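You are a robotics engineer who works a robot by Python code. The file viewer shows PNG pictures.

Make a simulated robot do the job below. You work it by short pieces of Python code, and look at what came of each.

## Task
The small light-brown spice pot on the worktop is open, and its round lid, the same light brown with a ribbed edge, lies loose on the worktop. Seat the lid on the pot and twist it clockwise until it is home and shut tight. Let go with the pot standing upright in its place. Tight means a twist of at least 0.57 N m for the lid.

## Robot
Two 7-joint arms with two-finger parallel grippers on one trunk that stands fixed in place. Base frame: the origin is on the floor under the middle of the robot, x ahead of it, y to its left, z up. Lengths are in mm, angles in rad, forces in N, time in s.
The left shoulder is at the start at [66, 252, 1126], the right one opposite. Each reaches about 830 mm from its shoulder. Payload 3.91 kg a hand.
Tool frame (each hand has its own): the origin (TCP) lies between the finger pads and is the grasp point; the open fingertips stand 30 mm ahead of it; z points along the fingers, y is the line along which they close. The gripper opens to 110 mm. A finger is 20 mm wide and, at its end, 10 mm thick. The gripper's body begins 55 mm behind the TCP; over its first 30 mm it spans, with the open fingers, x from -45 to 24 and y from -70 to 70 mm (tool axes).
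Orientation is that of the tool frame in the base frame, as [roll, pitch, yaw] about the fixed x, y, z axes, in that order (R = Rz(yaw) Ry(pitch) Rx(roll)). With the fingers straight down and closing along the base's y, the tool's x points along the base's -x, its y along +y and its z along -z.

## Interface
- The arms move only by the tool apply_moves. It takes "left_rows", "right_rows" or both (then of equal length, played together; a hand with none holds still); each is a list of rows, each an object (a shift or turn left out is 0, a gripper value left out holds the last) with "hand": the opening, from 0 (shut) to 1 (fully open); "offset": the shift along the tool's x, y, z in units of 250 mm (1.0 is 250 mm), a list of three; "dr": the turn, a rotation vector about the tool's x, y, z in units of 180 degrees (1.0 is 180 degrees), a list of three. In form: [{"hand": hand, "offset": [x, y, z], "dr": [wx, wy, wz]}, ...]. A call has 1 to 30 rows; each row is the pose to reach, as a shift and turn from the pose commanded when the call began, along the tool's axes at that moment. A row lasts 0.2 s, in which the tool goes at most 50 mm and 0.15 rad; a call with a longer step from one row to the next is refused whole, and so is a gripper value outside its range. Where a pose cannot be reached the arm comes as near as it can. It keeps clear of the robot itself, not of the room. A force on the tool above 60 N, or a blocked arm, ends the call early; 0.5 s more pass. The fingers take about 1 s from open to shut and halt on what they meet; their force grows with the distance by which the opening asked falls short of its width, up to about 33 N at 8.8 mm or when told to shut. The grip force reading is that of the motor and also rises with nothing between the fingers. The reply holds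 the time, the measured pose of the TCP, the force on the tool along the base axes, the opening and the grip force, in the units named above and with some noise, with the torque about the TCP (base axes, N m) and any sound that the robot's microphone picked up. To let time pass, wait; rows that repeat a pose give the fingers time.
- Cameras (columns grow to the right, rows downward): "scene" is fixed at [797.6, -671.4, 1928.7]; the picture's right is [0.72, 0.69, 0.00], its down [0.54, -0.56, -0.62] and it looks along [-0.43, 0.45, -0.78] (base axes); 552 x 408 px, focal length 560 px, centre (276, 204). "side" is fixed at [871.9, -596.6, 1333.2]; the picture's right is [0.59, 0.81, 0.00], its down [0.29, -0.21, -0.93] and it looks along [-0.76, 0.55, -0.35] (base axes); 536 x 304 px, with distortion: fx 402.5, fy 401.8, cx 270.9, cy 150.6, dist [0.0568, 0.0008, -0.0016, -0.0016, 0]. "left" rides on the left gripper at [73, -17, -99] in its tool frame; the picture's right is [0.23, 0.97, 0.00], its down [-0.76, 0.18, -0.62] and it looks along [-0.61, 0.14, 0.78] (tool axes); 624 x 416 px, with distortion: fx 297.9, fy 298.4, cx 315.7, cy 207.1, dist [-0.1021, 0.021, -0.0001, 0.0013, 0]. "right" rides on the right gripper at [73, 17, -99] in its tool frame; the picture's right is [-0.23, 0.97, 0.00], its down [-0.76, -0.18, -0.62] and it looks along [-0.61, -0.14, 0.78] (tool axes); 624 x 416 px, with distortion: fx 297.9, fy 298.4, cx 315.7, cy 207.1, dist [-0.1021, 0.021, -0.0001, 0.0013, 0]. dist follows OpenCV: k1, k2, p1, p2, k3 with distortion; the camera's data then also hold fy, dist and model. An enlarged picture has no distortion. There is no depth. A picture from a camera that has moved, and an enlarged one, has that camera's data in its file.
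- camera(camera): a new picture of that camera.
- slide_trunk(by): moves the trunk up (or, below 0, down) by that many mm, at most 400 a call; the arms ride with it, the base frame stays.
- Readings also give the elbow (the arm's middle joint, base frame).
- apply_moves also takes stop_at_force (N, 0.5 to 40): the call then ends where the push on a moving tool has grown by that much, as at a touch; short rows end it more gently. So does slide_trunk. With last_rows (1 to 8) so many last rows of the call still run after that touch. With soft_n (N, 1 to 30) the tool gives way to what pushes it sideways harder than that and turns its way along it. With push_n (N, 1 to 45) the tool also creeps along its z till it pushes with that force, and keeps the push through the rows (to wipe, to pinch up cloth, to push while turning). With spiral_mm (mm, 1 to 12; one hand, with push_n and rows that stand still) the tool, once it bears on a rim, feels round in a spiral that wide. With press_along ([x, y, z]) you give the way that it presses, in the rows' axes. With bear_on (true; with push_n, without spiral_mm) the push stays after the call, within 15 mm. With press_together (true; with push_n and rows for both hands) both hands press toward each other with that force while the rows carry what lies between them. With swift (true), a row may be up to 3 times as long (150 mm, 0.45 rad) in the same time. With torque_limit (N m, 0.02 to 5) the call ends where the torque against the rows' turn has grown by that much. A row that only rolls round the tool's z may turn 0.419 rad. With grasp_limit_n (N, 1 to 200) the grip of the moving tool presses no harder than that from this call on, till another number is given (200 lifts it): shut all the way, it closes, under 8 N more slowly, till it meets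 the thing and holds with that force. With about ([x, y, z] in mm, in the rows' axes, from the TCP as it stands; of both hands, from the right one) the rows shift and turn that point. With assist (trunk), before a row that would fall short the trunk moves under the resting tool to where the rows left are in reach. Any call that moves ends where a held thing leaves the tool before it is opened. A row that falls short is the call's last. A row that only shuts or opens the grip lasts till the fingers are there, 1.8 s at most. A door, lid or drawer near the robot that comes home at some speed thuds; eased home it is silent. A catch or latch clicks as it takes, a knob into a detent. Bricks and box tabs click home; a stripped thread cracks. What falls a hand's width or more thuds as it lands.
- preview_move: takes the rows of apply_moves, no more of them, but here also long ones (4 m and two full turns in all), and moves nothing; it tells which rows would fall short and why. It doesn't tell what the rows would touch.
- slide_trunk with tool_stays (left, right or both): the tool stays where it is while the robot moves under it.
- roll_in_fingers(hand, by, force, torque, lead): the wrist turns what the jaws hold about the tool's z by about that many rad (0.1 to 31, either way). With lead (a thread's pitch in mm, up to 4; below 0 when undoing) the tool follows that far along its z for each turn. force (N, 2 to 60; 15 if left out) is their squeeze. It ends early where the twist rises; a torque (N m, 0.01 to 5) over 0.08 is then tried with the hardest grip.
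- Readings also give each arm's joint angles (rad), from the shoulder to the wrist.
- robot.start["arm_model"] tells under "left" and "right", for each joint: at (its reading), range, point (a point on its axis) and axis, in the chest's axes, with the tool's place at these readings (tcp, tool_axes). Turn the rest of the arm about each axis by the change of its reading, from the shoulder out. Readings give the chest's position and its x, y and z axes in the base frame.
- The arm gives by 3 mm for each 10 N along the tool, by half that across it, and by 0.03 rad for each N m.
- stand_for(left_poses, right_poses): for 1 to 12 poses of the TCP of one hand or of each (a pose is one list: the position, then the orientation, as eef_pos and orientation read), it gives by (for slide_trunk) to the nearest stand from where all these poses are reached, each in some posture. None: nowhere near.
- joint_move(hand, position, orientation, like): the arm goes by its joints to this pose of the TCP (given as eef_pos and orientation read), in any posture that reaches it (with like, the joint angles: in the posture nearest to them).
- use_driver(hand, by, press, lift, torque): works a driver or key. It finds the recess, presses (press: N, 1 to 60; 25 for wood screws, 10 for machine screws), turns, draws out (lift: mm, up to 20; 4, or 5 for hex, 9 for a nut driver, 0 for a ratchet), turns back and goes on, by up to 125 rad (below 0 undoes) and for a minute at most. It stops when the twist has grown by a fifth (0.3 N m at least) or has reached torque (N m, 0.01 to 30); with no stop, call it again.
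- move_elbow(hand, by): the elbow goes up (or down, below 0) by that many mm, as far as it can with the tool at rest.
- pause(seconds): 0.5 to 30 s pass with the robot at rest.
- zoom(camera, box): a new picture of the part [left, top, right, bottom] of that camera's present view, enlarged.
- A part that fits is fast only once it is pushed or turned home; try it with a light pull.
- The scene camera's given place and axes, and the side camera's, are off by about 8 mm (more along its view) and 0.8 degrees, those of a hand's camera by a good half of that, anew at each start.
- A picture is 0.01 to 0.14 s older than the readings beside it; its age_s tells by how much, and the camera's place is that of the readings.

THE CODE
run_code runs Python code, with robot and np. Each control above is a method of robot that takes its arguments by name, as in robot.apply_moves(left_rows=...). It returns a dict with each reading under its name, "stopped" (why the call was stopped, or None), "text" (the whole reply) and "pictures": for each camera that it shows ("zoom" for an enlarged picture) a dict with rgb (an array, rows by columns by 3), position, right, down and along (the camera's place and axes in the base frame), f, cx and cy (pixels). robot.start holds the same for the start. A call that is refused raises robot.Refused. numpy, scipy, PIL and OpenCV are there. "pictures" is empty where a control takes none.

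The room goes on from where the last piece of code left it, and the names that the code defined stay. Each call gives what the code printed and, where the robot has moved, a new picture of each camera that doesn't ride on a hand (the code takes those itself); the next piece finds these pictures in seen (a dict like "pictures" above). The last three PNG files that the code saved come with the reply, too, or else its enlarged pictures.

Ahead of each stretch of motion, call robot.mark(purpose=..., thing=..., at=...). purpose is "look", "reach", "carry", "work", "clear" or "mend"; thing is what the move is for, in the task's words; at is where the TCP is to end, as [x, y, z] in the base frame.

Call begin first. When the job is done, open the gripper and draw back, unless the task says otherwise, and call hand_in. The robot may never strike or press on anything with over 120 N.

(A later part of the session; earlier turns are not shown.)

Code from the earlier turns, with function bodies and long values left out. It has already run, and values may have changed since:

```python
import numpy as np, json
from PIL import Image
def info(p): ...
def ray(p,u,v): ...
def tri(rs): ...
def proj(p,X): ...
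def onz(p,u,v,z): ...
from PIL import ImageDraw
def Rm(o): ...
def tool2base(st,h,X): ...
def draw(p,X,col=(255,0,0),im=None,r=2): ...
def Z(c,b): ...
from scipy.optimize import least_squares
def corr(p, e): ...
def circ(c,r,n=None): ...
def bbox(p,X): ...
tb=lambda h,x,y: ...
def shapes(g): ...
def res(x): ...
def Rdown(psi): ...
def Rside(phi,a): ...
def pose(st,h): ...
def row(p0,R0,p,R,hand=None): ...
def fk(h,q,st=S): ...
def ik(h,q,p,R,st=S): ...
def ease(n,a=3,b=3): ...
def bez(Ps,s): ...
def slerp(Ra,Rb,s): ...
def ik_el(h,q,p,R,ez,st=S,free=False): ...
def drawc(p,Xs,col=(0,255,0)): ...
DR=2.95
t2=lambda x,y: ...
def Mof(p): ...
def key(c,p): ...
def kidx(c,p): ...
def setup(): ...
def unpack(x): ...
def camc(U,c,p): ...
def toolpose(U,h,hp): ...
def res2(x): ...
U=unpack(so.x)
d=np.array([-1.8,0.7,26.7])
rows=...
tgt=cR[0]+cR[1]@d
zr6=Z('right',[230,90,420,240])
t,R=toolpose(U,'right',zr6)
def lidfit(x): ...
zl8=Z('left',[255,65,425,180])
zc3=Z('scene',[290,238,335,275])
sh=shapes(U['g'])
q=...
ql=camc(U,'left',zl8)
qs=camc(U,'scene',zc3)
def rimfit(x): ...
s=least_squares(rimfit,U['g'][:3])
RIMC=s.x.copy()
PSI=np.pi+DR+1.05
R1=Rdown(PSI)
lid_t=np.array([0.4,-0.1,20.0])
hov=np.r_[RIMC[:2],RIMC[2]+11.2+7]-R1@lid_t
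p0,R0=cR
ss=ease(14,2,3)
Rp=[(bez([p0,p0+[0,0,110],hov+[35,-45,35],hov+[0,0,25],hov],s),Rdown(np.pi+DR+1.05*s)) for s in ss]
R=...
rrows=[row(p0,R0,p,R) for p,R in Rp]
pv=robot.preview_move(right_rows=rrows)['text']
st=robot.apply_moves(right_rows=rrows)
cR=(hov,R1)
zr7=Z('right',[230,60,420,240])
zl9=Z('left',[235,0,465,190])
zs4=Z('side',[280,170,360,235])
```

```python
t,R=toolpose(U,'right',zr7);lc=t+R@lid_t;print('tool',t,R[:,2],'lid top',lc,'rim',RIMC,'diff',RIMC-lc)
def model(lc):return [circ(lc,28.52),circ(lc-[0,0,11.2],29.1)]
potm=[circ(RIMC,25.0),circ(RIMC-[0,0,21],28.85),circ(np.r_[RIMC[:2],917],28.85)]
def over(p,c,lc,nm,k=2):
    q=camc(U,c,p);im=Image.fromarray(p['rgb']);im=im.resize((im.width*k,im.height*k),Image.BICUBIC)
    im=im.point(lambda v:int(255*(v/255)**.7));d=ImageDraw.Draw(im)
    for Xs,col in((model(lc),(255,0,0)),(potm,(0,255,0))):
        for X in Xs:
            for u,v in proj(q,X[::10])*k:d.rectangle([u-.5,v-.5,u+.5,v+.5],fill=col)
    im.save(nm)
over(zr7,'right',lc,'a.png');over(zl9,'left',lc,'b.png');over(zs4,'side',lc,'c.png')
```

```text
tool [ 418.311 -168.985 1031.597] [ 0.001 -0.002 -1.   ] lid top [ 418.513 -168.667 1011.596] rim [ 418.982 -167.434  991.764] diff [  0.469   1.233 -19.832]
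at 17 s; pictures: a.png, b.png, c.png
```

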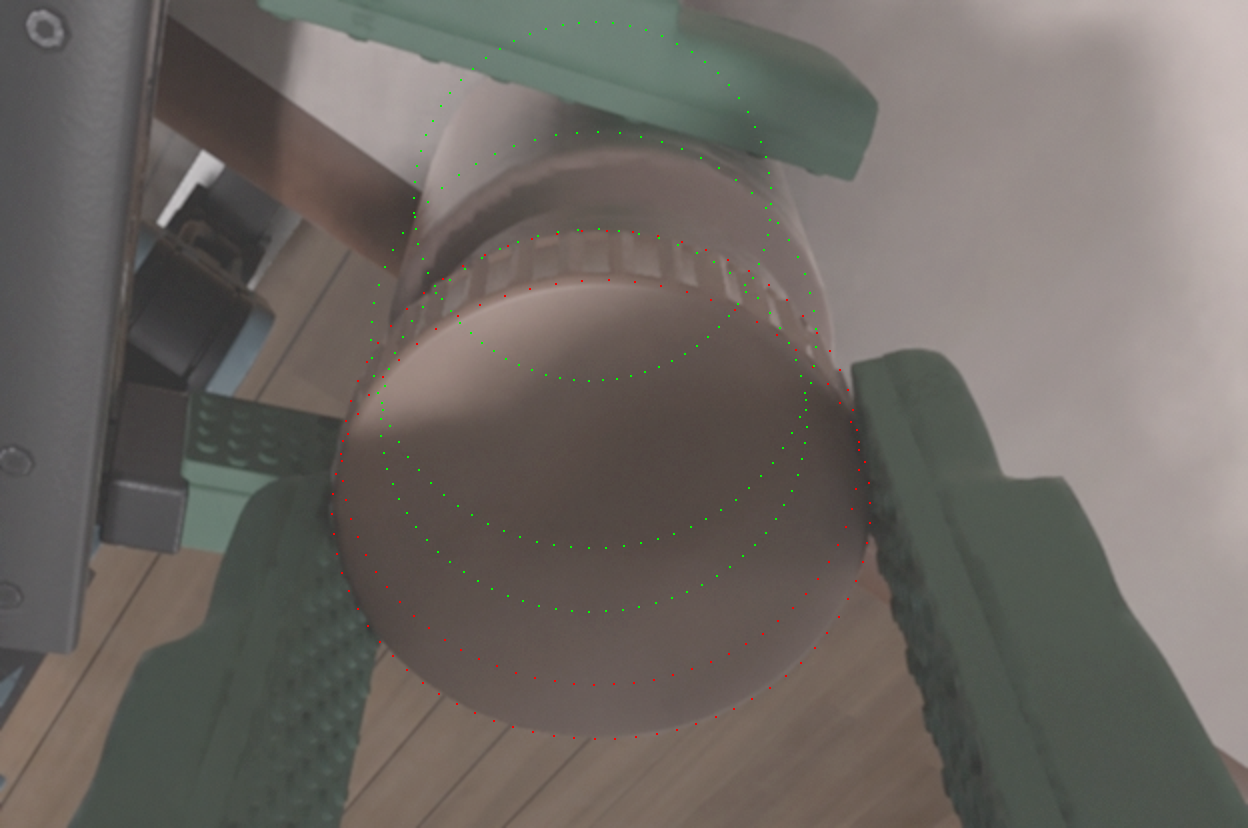

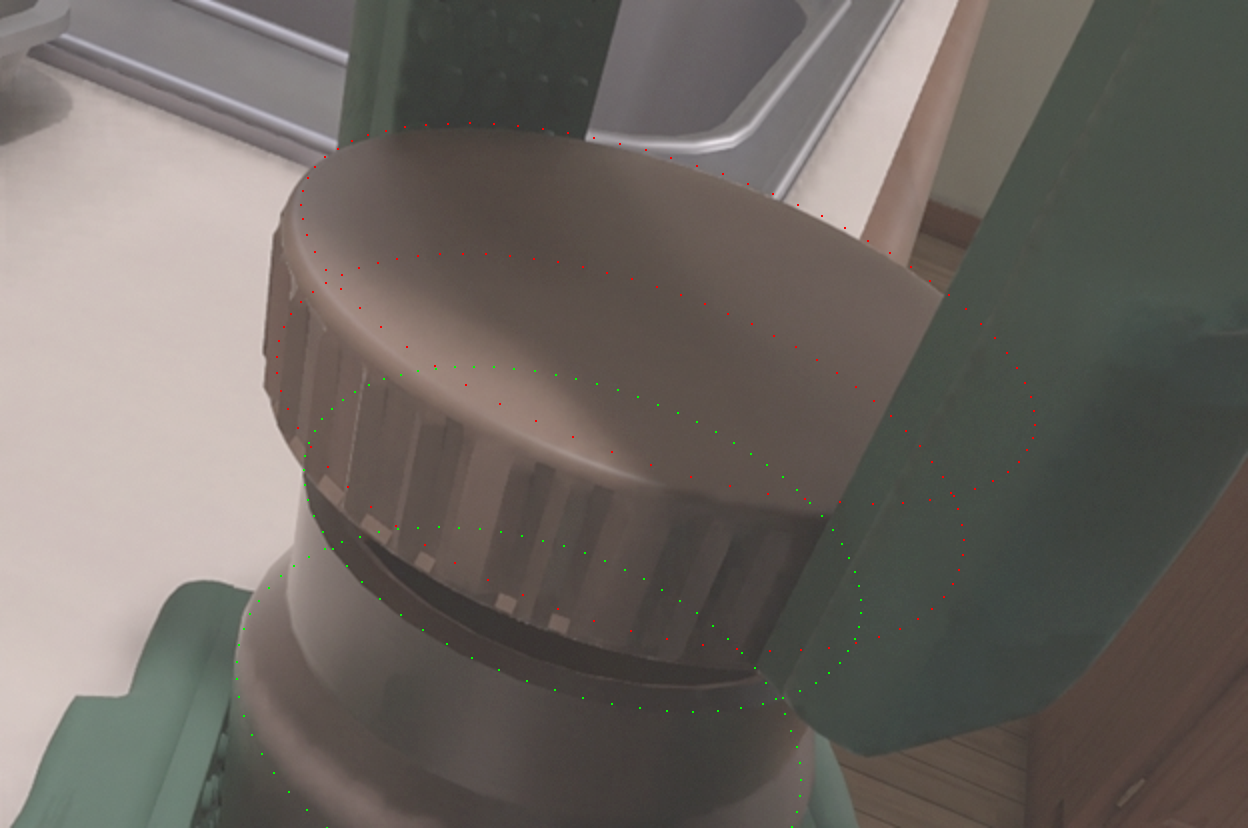

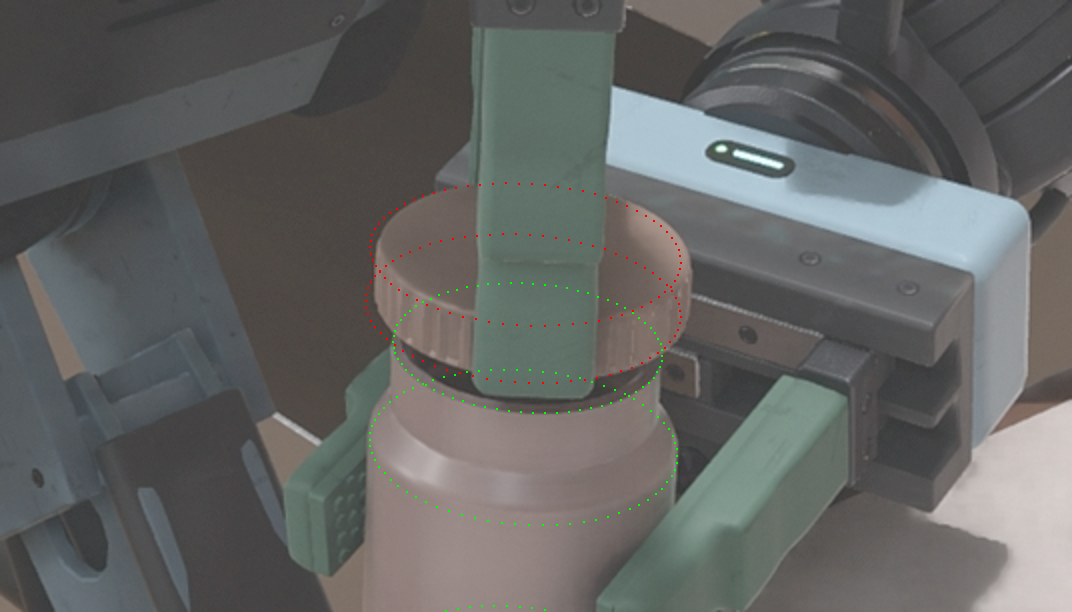

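```python
p0,R0=cR
rows=[row(p0,R0,p0+[0.4*min(1,dz/5),-1.1*min(1,dz/5),-dz],R0) for dz in (3,6,8,10,12,14,16,18,20)]
robot.mark(purpose='carry',thing='lid',at=[419.0,-168.0,1016.0])
st=robot.apply_moves(right_rows=rows,stop_at_force=5);print(st['text'])
zr8=Z('right',[230,60,420,240]);zl10=Z('left',[235,0,465,190]);zs5=Z('side',[280,170,360,235])
t,R=toolpose(U,'right',zr8);print(t,t+R@lid_t-RIMC)
```

```text
clock: 19.5
left_eef_pos: [416.2, -160.7, 956.0]
left_orientation: [3.119, -1.394, -1.236]
left_ft_force: [0.2, -0.2, -0.3]
left_wrist_torque: [-0.01, 0.0, 0.01]
left_width: 56.7
left_finger_force: 32.6
left_joint angles: [2.162, 0.166, -2.114, 1.991, 2.559, 0.632, 2.236]
left_elbow: [400.0, 279.6, 1143.5]
right_eef_pos: [419.5, -168.7, 1019.0]
right_orientation: [3.141, 0.0, 0.863]
right_ft_force: [1.1, 0.7, 0.6]
right_wrist_torque: [0.02, -0.04, -0.01]
right_width: 55.7
right_finger_force: 33.0
right_joint angles: [-0.513, 2.433, 1.169, 2.098, 1.939, -1.36, -2.742]
right_elbow: [301.8, -452.4, 1262.0]
right joints allow a turn about the tool's z of: [5.76, -0.349]
trunk travel left (down, up): [-389.0, 125.0]
chest position: [48.8, 1.0, 1133.3]
chest axes: [[0.8847, 0.0, -0.4662], [0.0, 1.0, 0.0], [0.4662, 0.0, 0.8847]]
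stopped in row 8 (right hand): the force on the tool changed by as much as was asked; the commanded pose now lies on the row's line, as far along as the tool got
[ 419.329 -170.079 1017.997] [ 0.542 -2.318  6.232]
at 19 s; pictures: scene, side, 070_zoom.png, 071_zoom.png, 072_zoom.png
```

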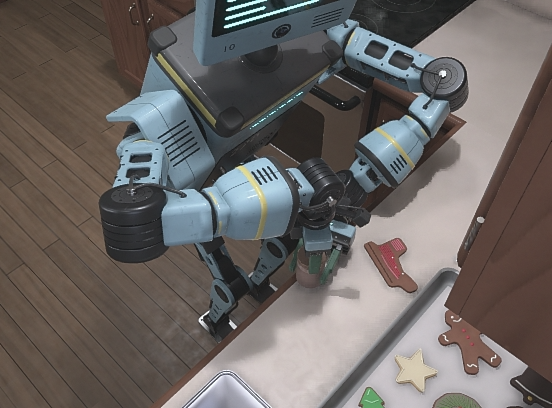

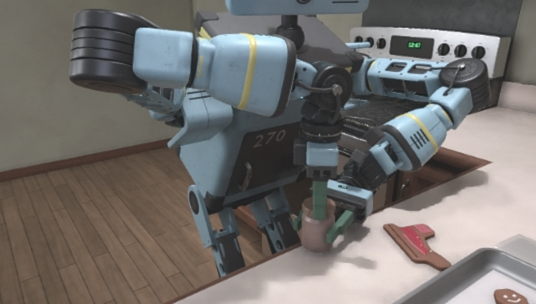

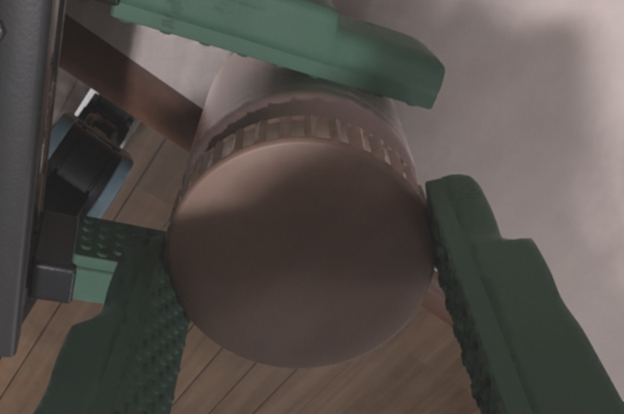

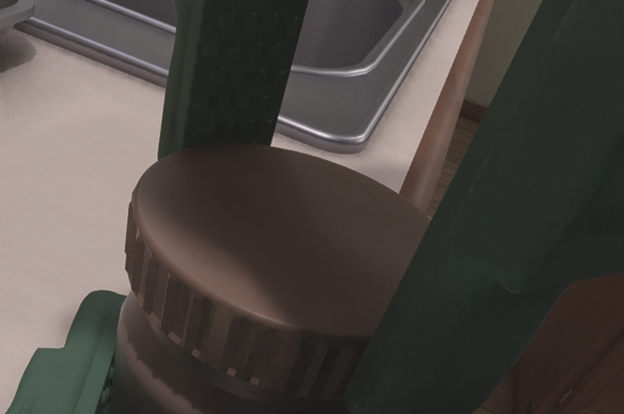

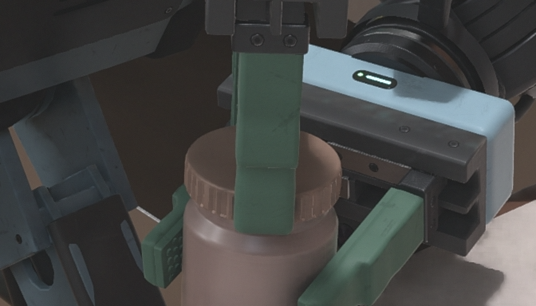

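```python
steps=[.1]+[.2]*17+[.15]*2+[.1]*10
ang=np.cumsum(steps)
rows=[{'dr':[0,0,float(a/np.pi)]} for a in ang]
pv=robot.preview_move(right_rows=rows)['text'];print(pv,ang[-1])
assert 'every row' in pv
robot.mark(purpose='work',thing='lid',at=[419.5,-168.7,1016.0])
st=robot.apply_moves(right_rows=rows,push_n=5,torque_limit=0.25,grasp_limit_n=16);print(st['text'])
zr8=Z('right',[230,60,420,240]);zl10=Z('left',[235,0,465,190]);zs5=Z('side',[280,170,360,235])
t,R=toolpose(U,'right',zr8);print(t,t+R@lid_t-RIMC)
```

```text
every row is in reach 4.799999999999998
clock: 25.4
left_eef_pos: [416.2, -160.8, 956.1]
left_orientation: [3.139, -1.395, -1.254]
left_ft_force: [-0.9, -0.3, 1.7]
left_wrist_torque: [0.06, -0.02, 0.43]
left_width: 56.7
left_finger_force: 32.3
left_joint angles: [2.166, 0.162, -2.115, 1.993, 2.564, 0.639, 2.231]
left_elbow: [396.7, 283.1, 1146.7]
right_eef_pos: [419.4, -167.3, 1014.8]
right_orientation: [3.139, 0.005, 2.796]
right_ft_force: [2.1, 0.1, -0.4]
right_wrist_torque: [0.02, -0.07, -0.44]
right_width: 56.2
right_finger_force: 17.1
right_joint angles: [-0.244, 2.574, 0.829, 2.101, 2.114, -1.098, 1.482]
right_elbow: [275.4, -413.2, 1329.3]
right joints allow a turn about the tool's z of: [1.396, -4.538]
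trunk travel left (down, up): [-389.0, 125.0]
chest position: [48.8, 0.9, 1133.3]
chest axes: [[0.8847, 0.0, -0.4662], [0.0, 1.0, 0.0001], [0.4662, -0.0001, 0.8847]]
stopped in row 27 (right hand): the torque grew by the amount asked; the commanded pose is now the measured one
[ 420.245 -168.105 1015.157] [ 0.967 -0.608  3.391]
at 25 s; pictures: scene, side, 076_zoom.png, 077_zoom.png, 078_zoom.png
```

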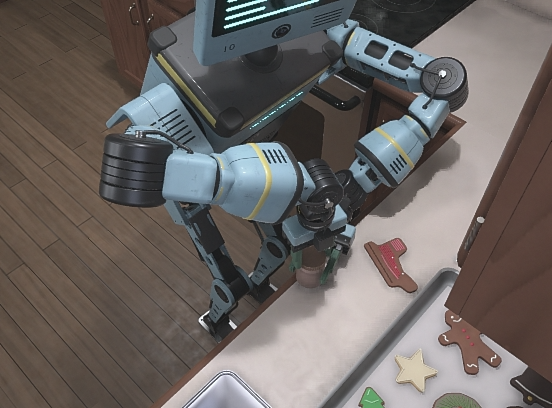

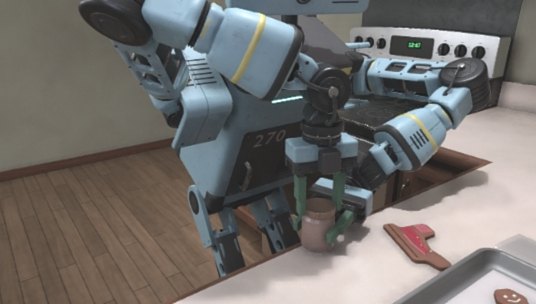

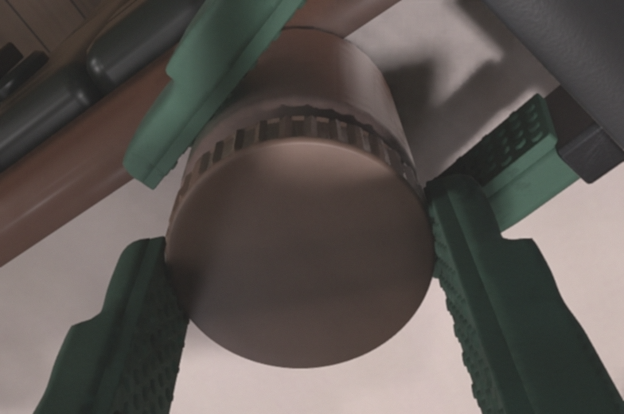

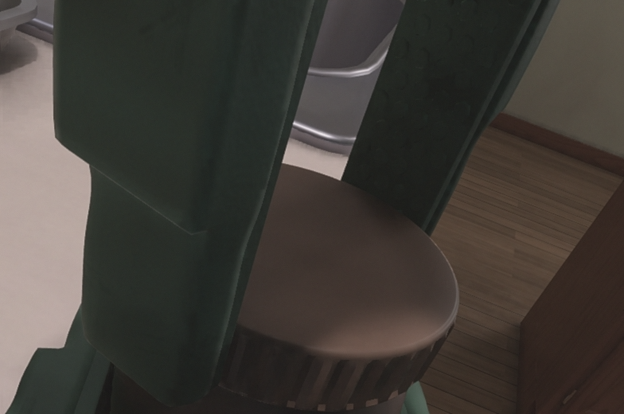

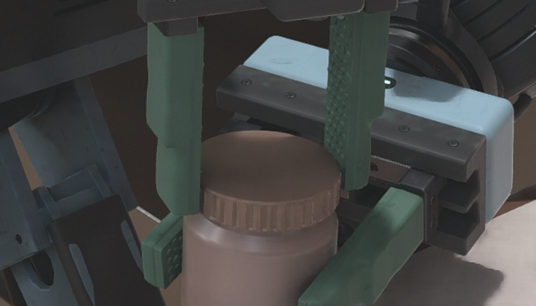

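```python
rows=[{'hand':0.0}]+[{'dr':[0,0,float(0.016*(i+1)/np.pi)]} for i in range(22)]
robot.mark(purpose='work',thing='lid',at=[419.4,-167.3,1014.8])
st=robot.apply_moves(right_rows=rows,torque_limit=0.27,grasp_limit_n=200);print(st['text'])
zr9=Z('right',[230,60,420,240]);zl11=Z('left',[235,0,465,190]);zs6=Z('side',[280,170,360,235])
t,R=toolpose(U,'right',zr9);print(t,t+R@lid_t-RIMC)
```

```text
clock: 27.0
left_eef_pos: [416.1, -160.7, 956.0]
left_orientation: [3.122, -1.397, -1.255]
left_ft_force: [0.1, 0.4, 0.7]
left_wrist_torque: [0.03, -0.01, 0.14]
left_width: 56.7
left_finger_force: 33.2
left_joint angles: [2.152, 0.173, -2.108, 1.981, 2.532, 0.606, 2.246]
left_elbow: [394.4, 282.2, 1140.8]
right_eef_pos: [419.2, -167.1, 1014.7]
right_orientation: [-3.141, 0.003, 2.77]
right_ft_force: [0.5, -0.8, -0.3]
right_wrist_torque: [0.01, 0.01, -0.1]
right_width: 55.8
right_finger_force: 32.0
right_joint angles: [-0.328, 2.524, 0.929, 2.1, 2.046, -1.178, 1.557]
right_elbow: [284.2, -425.1, 1310.1]
right joints allow a turn about the tool's z of: [1.396, -4.712]
trunk travel left (down, up): [-390.0, 125.0]
chest position: [47.9, -0.4, 1135.6]
chest axes: [[0.8855, 0.0, -0.4646], [0.0, 1.0, 0.0], [0.4646, 0.0, 0.8855]]
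stopped in row 7 (right hand): the torque grew by the amount asked; the commanded pose is now the measured one
[ 419.48  -167.644 1014.858] [ 0.159 -0.207  3.092]
at 27 s; pictures: scene, side, 081_zoom.png, 082_zoom.png, 083_zoom.png
```

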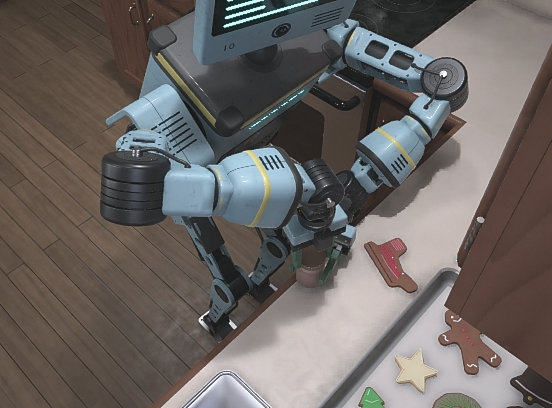

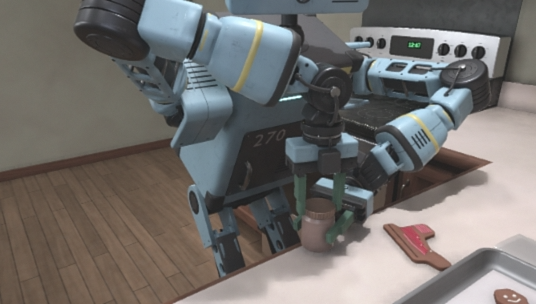

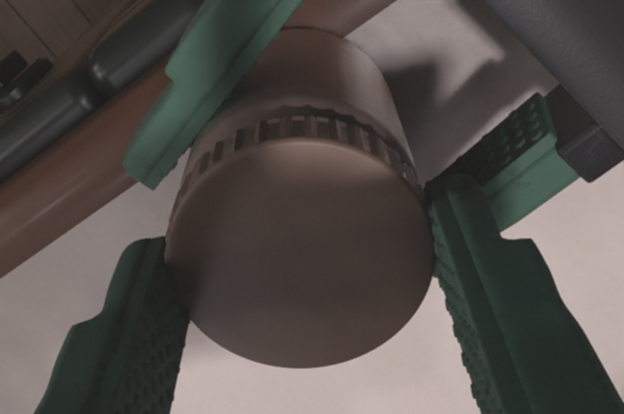

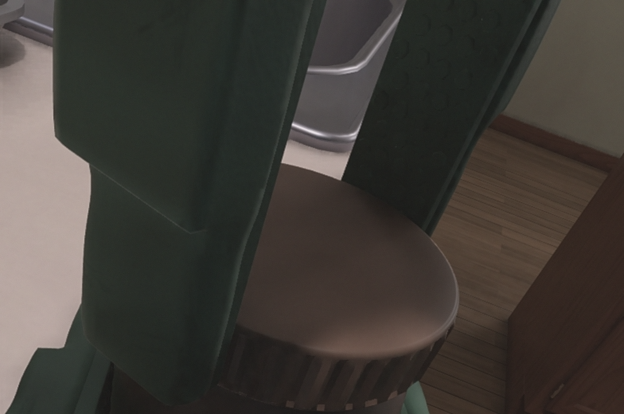

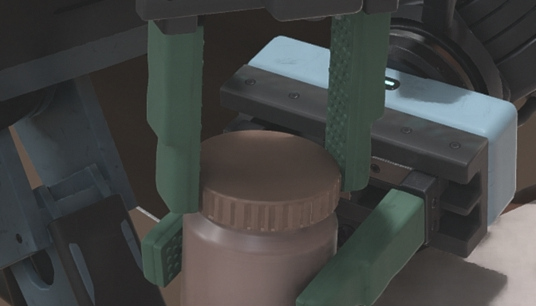

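```python
rows=[{'dr':[0,0,float(0.015*(i+1)/np.pi)]} for i in range(30)]
robot.mark(purpose='work',thing='lid',at=[419.2,-167.1,1014.7])
st=robot.apply_moves(right_rows=rows,torque_limit=0.62);print(st['text'])
zr10=Z('right',[230,60,420,240]);zl12=Z('left',[235,0,465,190]);zs7=Z('side',[280,170,360,235])
t,R=toolpose(U,'right',zr10);print(t,t+R@lid_t-RIMC)
```

```text
clock: 30.6
left_eef_pos: [416.9, -159.6, 955.3]
left_orientation: [3.118, -1.397, -1.284]
left_ft_force: [0.4, 0.8, -0.2]
left_wrist_torque: [0.01, 0.01, -0.28]
left_width: 56.7
left_finger_force: 32.9
left_joint angles: [2.14, 0.187, -2.096, 1.972, 2.492, 0.56, 2.262]
left_elbow: [397.5, 289.6, 1139.1]
right_eef_pos: [418.8, -168.1, 1015.6]
right_orientation: [3.142, 0.005, 2.653]
right_ft_force: [-0.4, -0.1, 0.0]
right_wrist_torque: [0.01, -0.04, 0.29]
right_width: 55.8
right_finger_force: 31.8
right_joint angles: [-0.459, 2.456, 1.091, 2.101, 1.962, -1.3, 1.735]
right_elbow: [295.7, -441.0, 1276.3]
right joints allow a turn about the tool's z of: [1.222, -4.712]
trunk travel left (down, up): [-390.0, 124.0]
chest position: [48.0, -0.4, 1135.5]
chest axes: [[0.8854, 0.0, -0.4649], [0.0, 1.0, 0.0], [0.4649, 0.0, 0.8854]]
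stopped in row 8 (right hand): the torque grew by the amount asked; the commanded pose is now the measured one
[ 419.112 -168.181 1015.061] [-0.196 -0.692  3.295]
at 31 s; pictures: scene, side, 086_zoom.png, 087_zoom.png, 088_zoom.png
```

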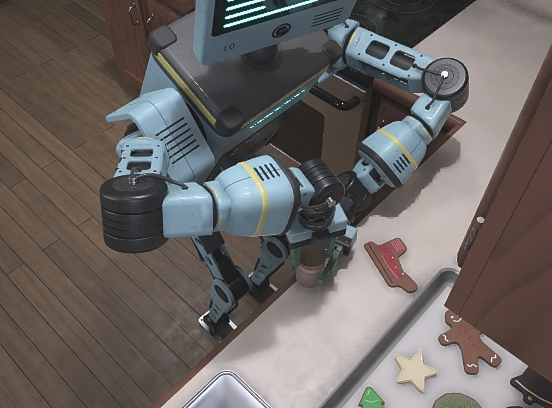

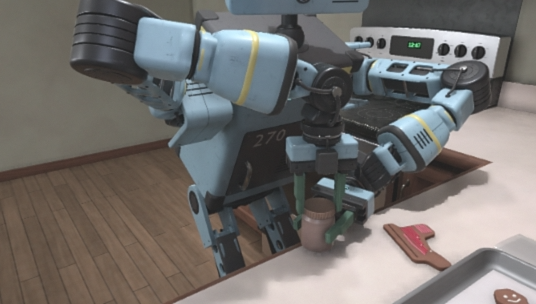

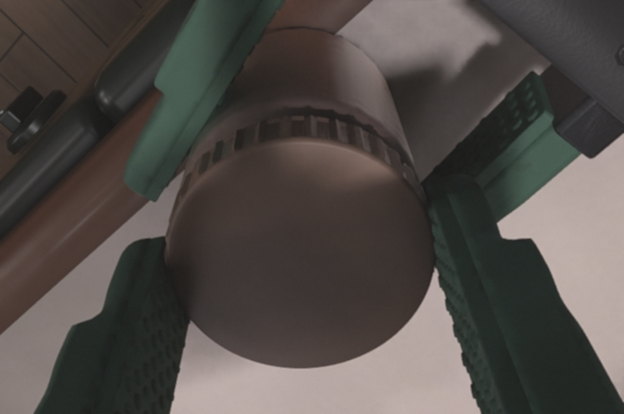

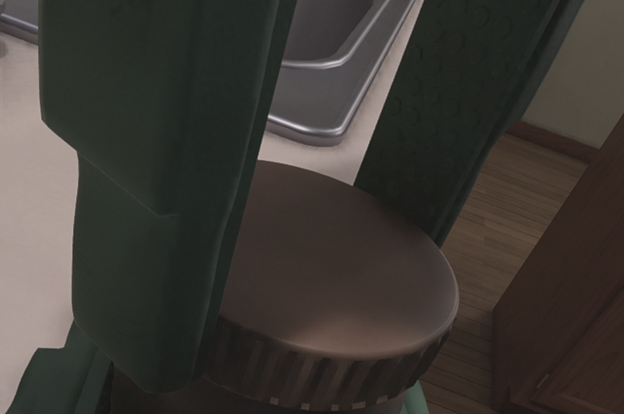

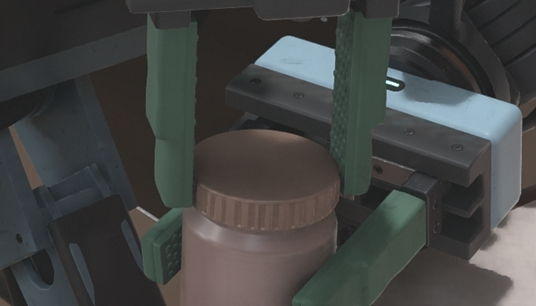

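```python
rows=[{'dr':[0,0,float(a/np.pi)]} for a in (.015,.03,.045,.06,.06,.06)]
robot.mark(purpose='work',thing='lid',at=[418.8,-168.1,1015.5])
st=robot.apply_moves(right_rows=rows,torque_limit=0.8);print(st['text'])
zr11=Z('right',[230,60,420,240]);zl13=Z('left',[235,0,465,190]);zs8=Z('side',[280,170,360,265])
```

```text
clock: 32.4
left_eef_pos: [416.6, -159.1, 955.4]
left_orientation: [3.116, -1.398, -1.29]
left_ft_force: [0.7, 2.8, 1.0]
left_mean force: [0.75, 1.79, -0.6]
left_wrist_torque: [-0.03, 0.05, -0.56]
left_width: 56.6
left_finger_force: 32.8
left_joint angles: [2.136, 0.194, -2.091, 1.97, 2.478, 0.546, 2.269]
left_elbow: [397.6, 291.4, 1138.3]
right_eef_pos: [418.6, -167.8, 1015.6]
right_orientation: [-3.14, 0.003, 2.607]
right_ft_force: [-1.5, -1.4, -0.2]
right_mean force: [-1.06, -1.89, 0.68]
right_wrist_torque: [-0.09, 0.05, 0.61]
right_width: 55.8
right_finger_force: 31.9
right_joint angles: [-0.454, 2.463, 1.084, 2.1, 1.967, -1.295, 1.78]
right_elbow: [295.8, -441.8, 1276.8]
right joints allow a turn about the tool's z of: [1.222, -4.887]
trunk travel left (down, up): [-390.0, 124.0]
chest position: [47.9, -0.4, 1135.5]
chest axes: [[0.8854, 0.0, -0.4648], [0.0, 1.0, 0.0], [0.4648, 0.0, 0.8854]]
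at 32 s; pictures: scene, side, 091_zoom.png, 092_zoom.png, 093_zoom.png
```

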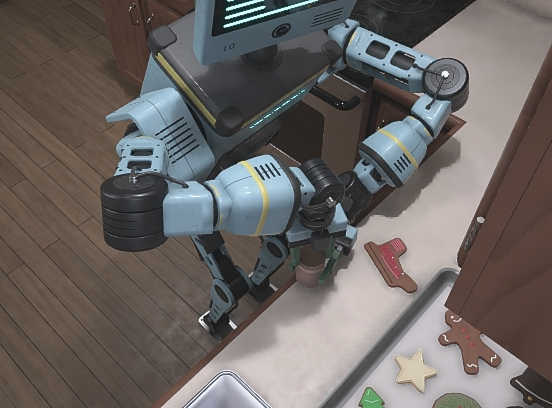

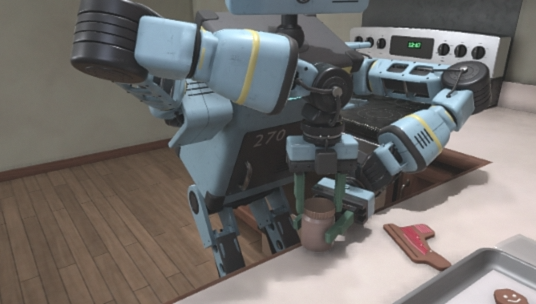

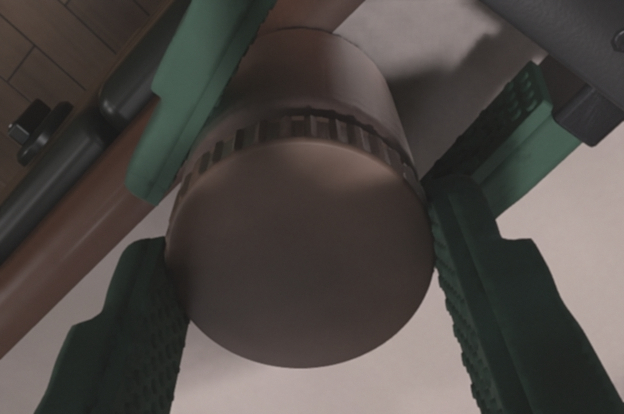

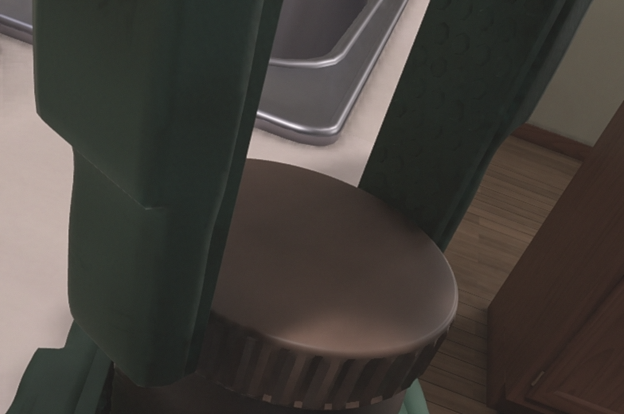

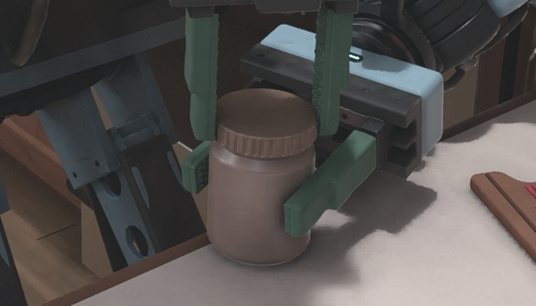

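```python
rows=[{'dr':[0,0,float(a/np.pi)]} for a in (.014,.028,.042)]
robot.mark(purpose='work',thing='lid',at=[418.6,-167.8,1015.5])
st=robot.apply_moves(right_rows=rows,torque_limit=0.5);print(st['text'])
zr12=Z('right',[230,60,420,240]);zl14=Z('left',[235,0,465,190]);zs9=Z('side',[280,170,360,265])
```

```text
clock: 33.3
left_eef_pos: [415.6, -158.6, 955.5]
left_orientation: [3.13, -1.396, -1.304]
left_ft_force: [0.2, 2.4, 0.3]
left_wrist_torque: [0.01, -0.05, -0.57]
left_width: 56.4
left_finger_force: 31.5
left_joint angles: [2.136, 0.194, -2.093, 1.972, 2.478, 0.546, 2.267]
left_elbow: [399.6, 291.3, 1138.8]
right_eef_pos: [418.4, -168.4, 1015.7]
right_orientation: [-3.137, 0.005, 2.562]
right_ft_force: [-0.7, -3.5, 0.8]
right_wrist_torque: [-0.14, 0.11, 0.58]
right_width: 55.8
right_finger_force: 32.0
right_joint angles: [-0.447, 2.464, 1.075, 2.103, 1.967, -1.292, 1.822]
right_elbow: [298.6, -440.0, 1277.3]
right joints allow a turn about the tool's z of: [1.222, -4.887]
trunk travel left (down, up): [-390.0, 124.0]
chest position: [47.8, -0.4, 1135.5]
chest axes: [[0.8854, 0.0, -0.4648], [0.0, 1.0, 0.0], [0.4648, 0.0, 0.8854]]
at 33 s; pictures: scene, side, 096_zoom.png, 097_zoom.png, 098_zoom.png
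```

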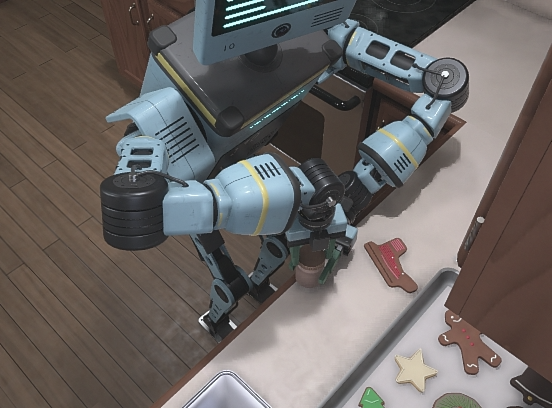

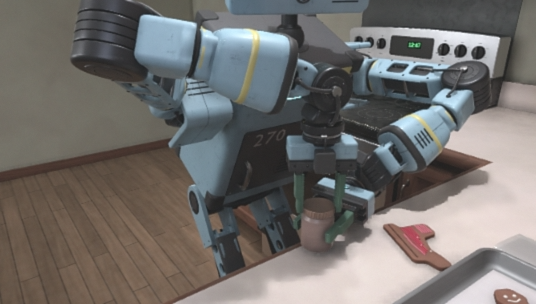

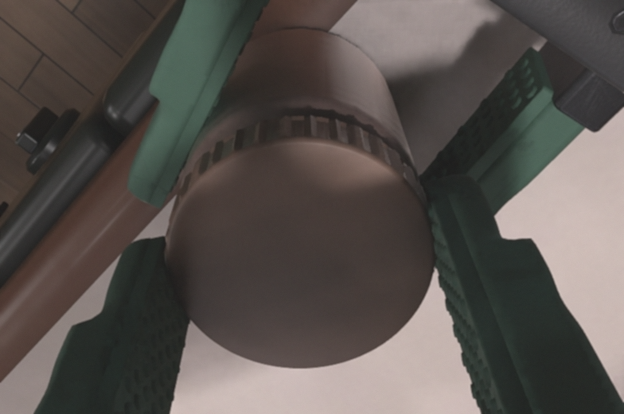

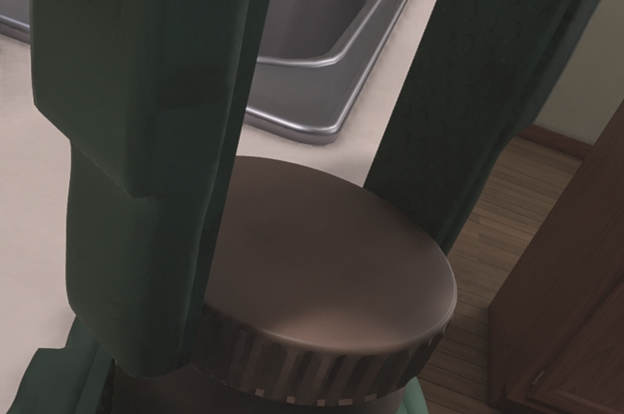

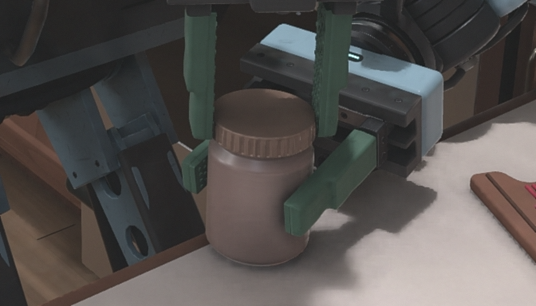

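```python
import cv2
def enh(a,s1=1.2,s2=10,k=14):
    g=cv2.cvtColor(a,cv2.COLOR_RGB2GRAY).astype(np.float32)
    d=cv2.GaussianBlur(g,(0,0),s1)-cv2.GaussianBlur(g,(0,0),s2);return np.clip(128+k*d,0,255).astype(np.uint8)
Image.fromarray(np.hstack([cv2.resize(enh(p['rgb'])[80:280,190:340],None,fx=3,fy=3,interpolation=cv2.INTER_CUBIC) for p in(zs8,zs9)])).save('a.png')
Image.fromarray(np.vstack([np.hstack([cv2.resize(enh(p['rgb'])[10:190,160:450],None,fx=2,fy=2,interpolation=cv2.INTER_CUBIC) for p in pp]) for pp in((zr9,zr10),(zr11,zr12))])).save('b.png')
def avg(c,b,n=6):
    ps=[Z(c,b) for i in range(n)];p=dict(ps[0]);p['rgb']=np.mean([q['rgb'] for q in ps],0).round().astype(np.uint8);return p
A1=avg('side',[295,215,345,258]);A2=avg('left',[240,140,410,275]);A3=avg('right',[270,65,380,135])
def pad(a,w=624,h=414):return np.pad(a,((0,h-a.shape[0]),(0,w-a.shape[1])))
Image.fromarray(np.vstack([np.hstack([pad(enh(A1['rgb'])),pad(enh(A2['rgb']))]),np.hstack([pad(enh(A3['rgb'])),pad(cv2.cvtColor(A2['rgb'],cv2.COLOR_RGB2GRAY))])])).save('c.png')
```

```text
at 33 s; pictures: a.png, b.png, c.png
```

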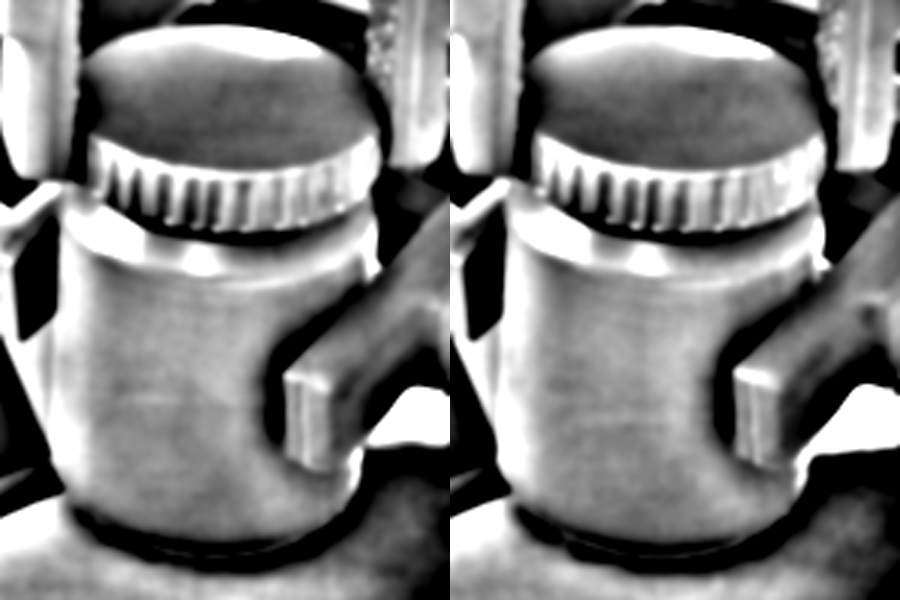

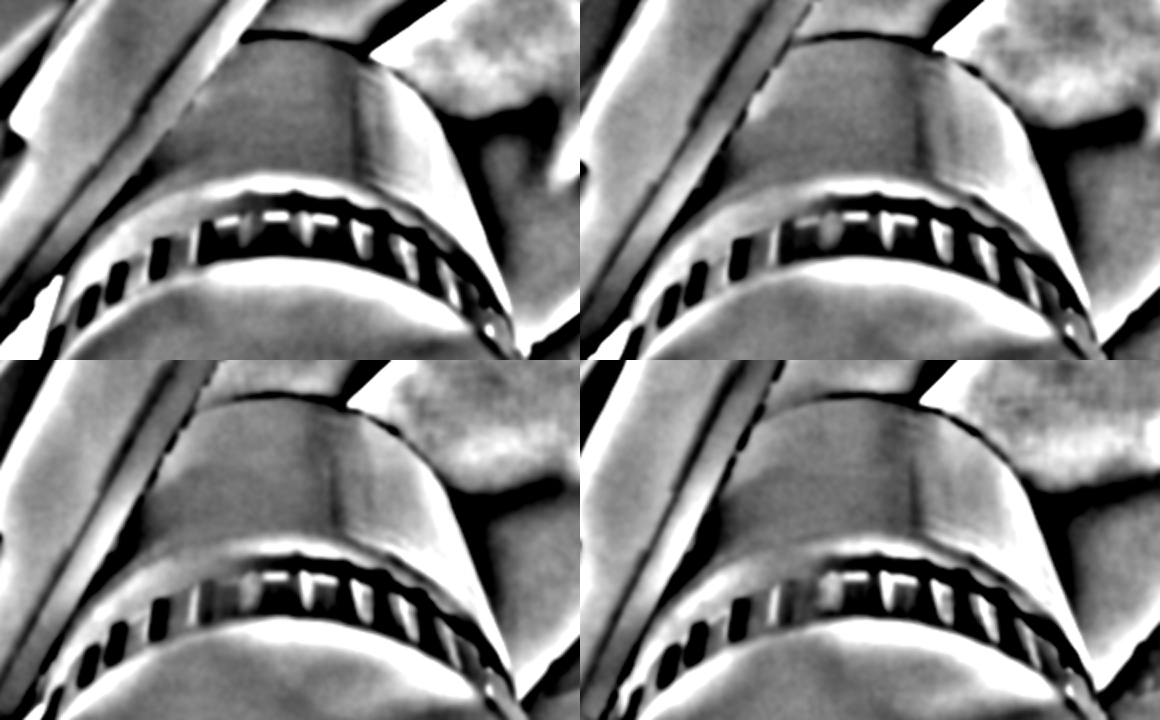

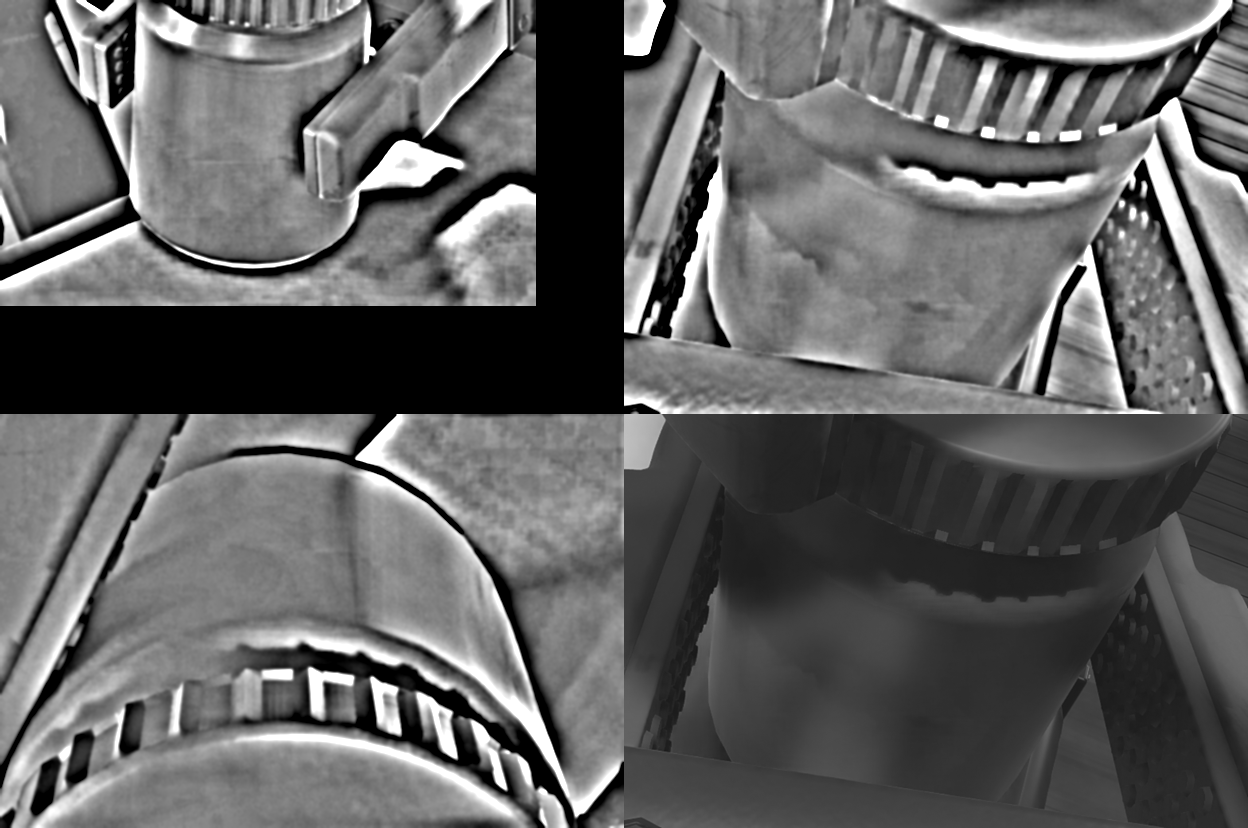

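```python
B1=avg('right',[280,62,365,112],4);B2=avg('side',[298,235,338,258],4);B3=avg('left',[280,165,380,220],4)
rows=[{'dr':[0,0,0]}]*2+[{'dr':[0,0,float(0.015*(i+1)/np.pi)]} for i in range(7)]
robot.mark(purpose='work',thing='lid',at=[418.4,-168.4,1015.0])
st=robot.apply_moves(right_rows=rows,torque_limit=0.33,push_n=15);print(st['text'])
C1=avg('right',[280,62,365,112],4);C2=avg('side',[298,235,338,258],4);C3=avg('left',[280,165,380,220],4)
zr13=Z('right',[230,60,420,240]);zl15=Z('left',[235,0,465,190]);zs10=Z('side',[280,170,360,265])
Image.fromarray(np.vstack([np.hstack([B1['rgb'],C1['rgb']]),np.hstack([B3['rgb'],C3['rgb']])])).save('a.png')
Image.fromarray(np.vstack([np.hstack([zr12['rgb'],zr13['rgb']]),np.hstack([zl14['rgb'],zl15['rgb']])])).save('b.png')
Image.fromarray(np.hstack([zs9['rgb'],zs10['rgb']])).save('c.png')
```

```text
clock: 36.0
left_eef_pos: [415.5, -158.7, 955.5]
left_orientation: [3.121, -1.395, -1.299]
left_ft_force: [3.1, 2.4, 0.6]
left_wrist_torque: [-0.01, 0.02, -0.79]
left_width: 56.0
left_finger_force: 31.0
left_joint angles: [2.135, 0.195, -2.091, 1.967, 2.473, 0.538, 2.272]
left_elbow: [399.4, 290.8, 1141.3]
right_eef_pos: [418.0, -166.5, 1015.1]
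right_orientation: [-3.138, 0.008, 2.474]
right_ft_force: [-4.9, -4.4, 13.4]
right_wrist_torque: [-0.05, 0.17, 0.83]
right_width: 55.8
right_finger_force: 31.7
right_joint angles: [-0.435, 2.473, 1.059, 2.098, 1.977, -1.281, 1.906]
right_elbow: [294.2, -441.1, 1286.2]
right joints allow a turn about the tool's z of: [1.047, -5.061]
trunk travel left (down, up): [-390.0, 124.0]
chest position: [47.6, 0.9, 1136.8]
chest axes: [[0.8858, -0.0001, -0.4641], [0.0, 1.0, -0.0001], [0.4641, 0.0001, 0.8858]]
at 36 s; pictures: scene, side, a.png, b.png, c.png
```

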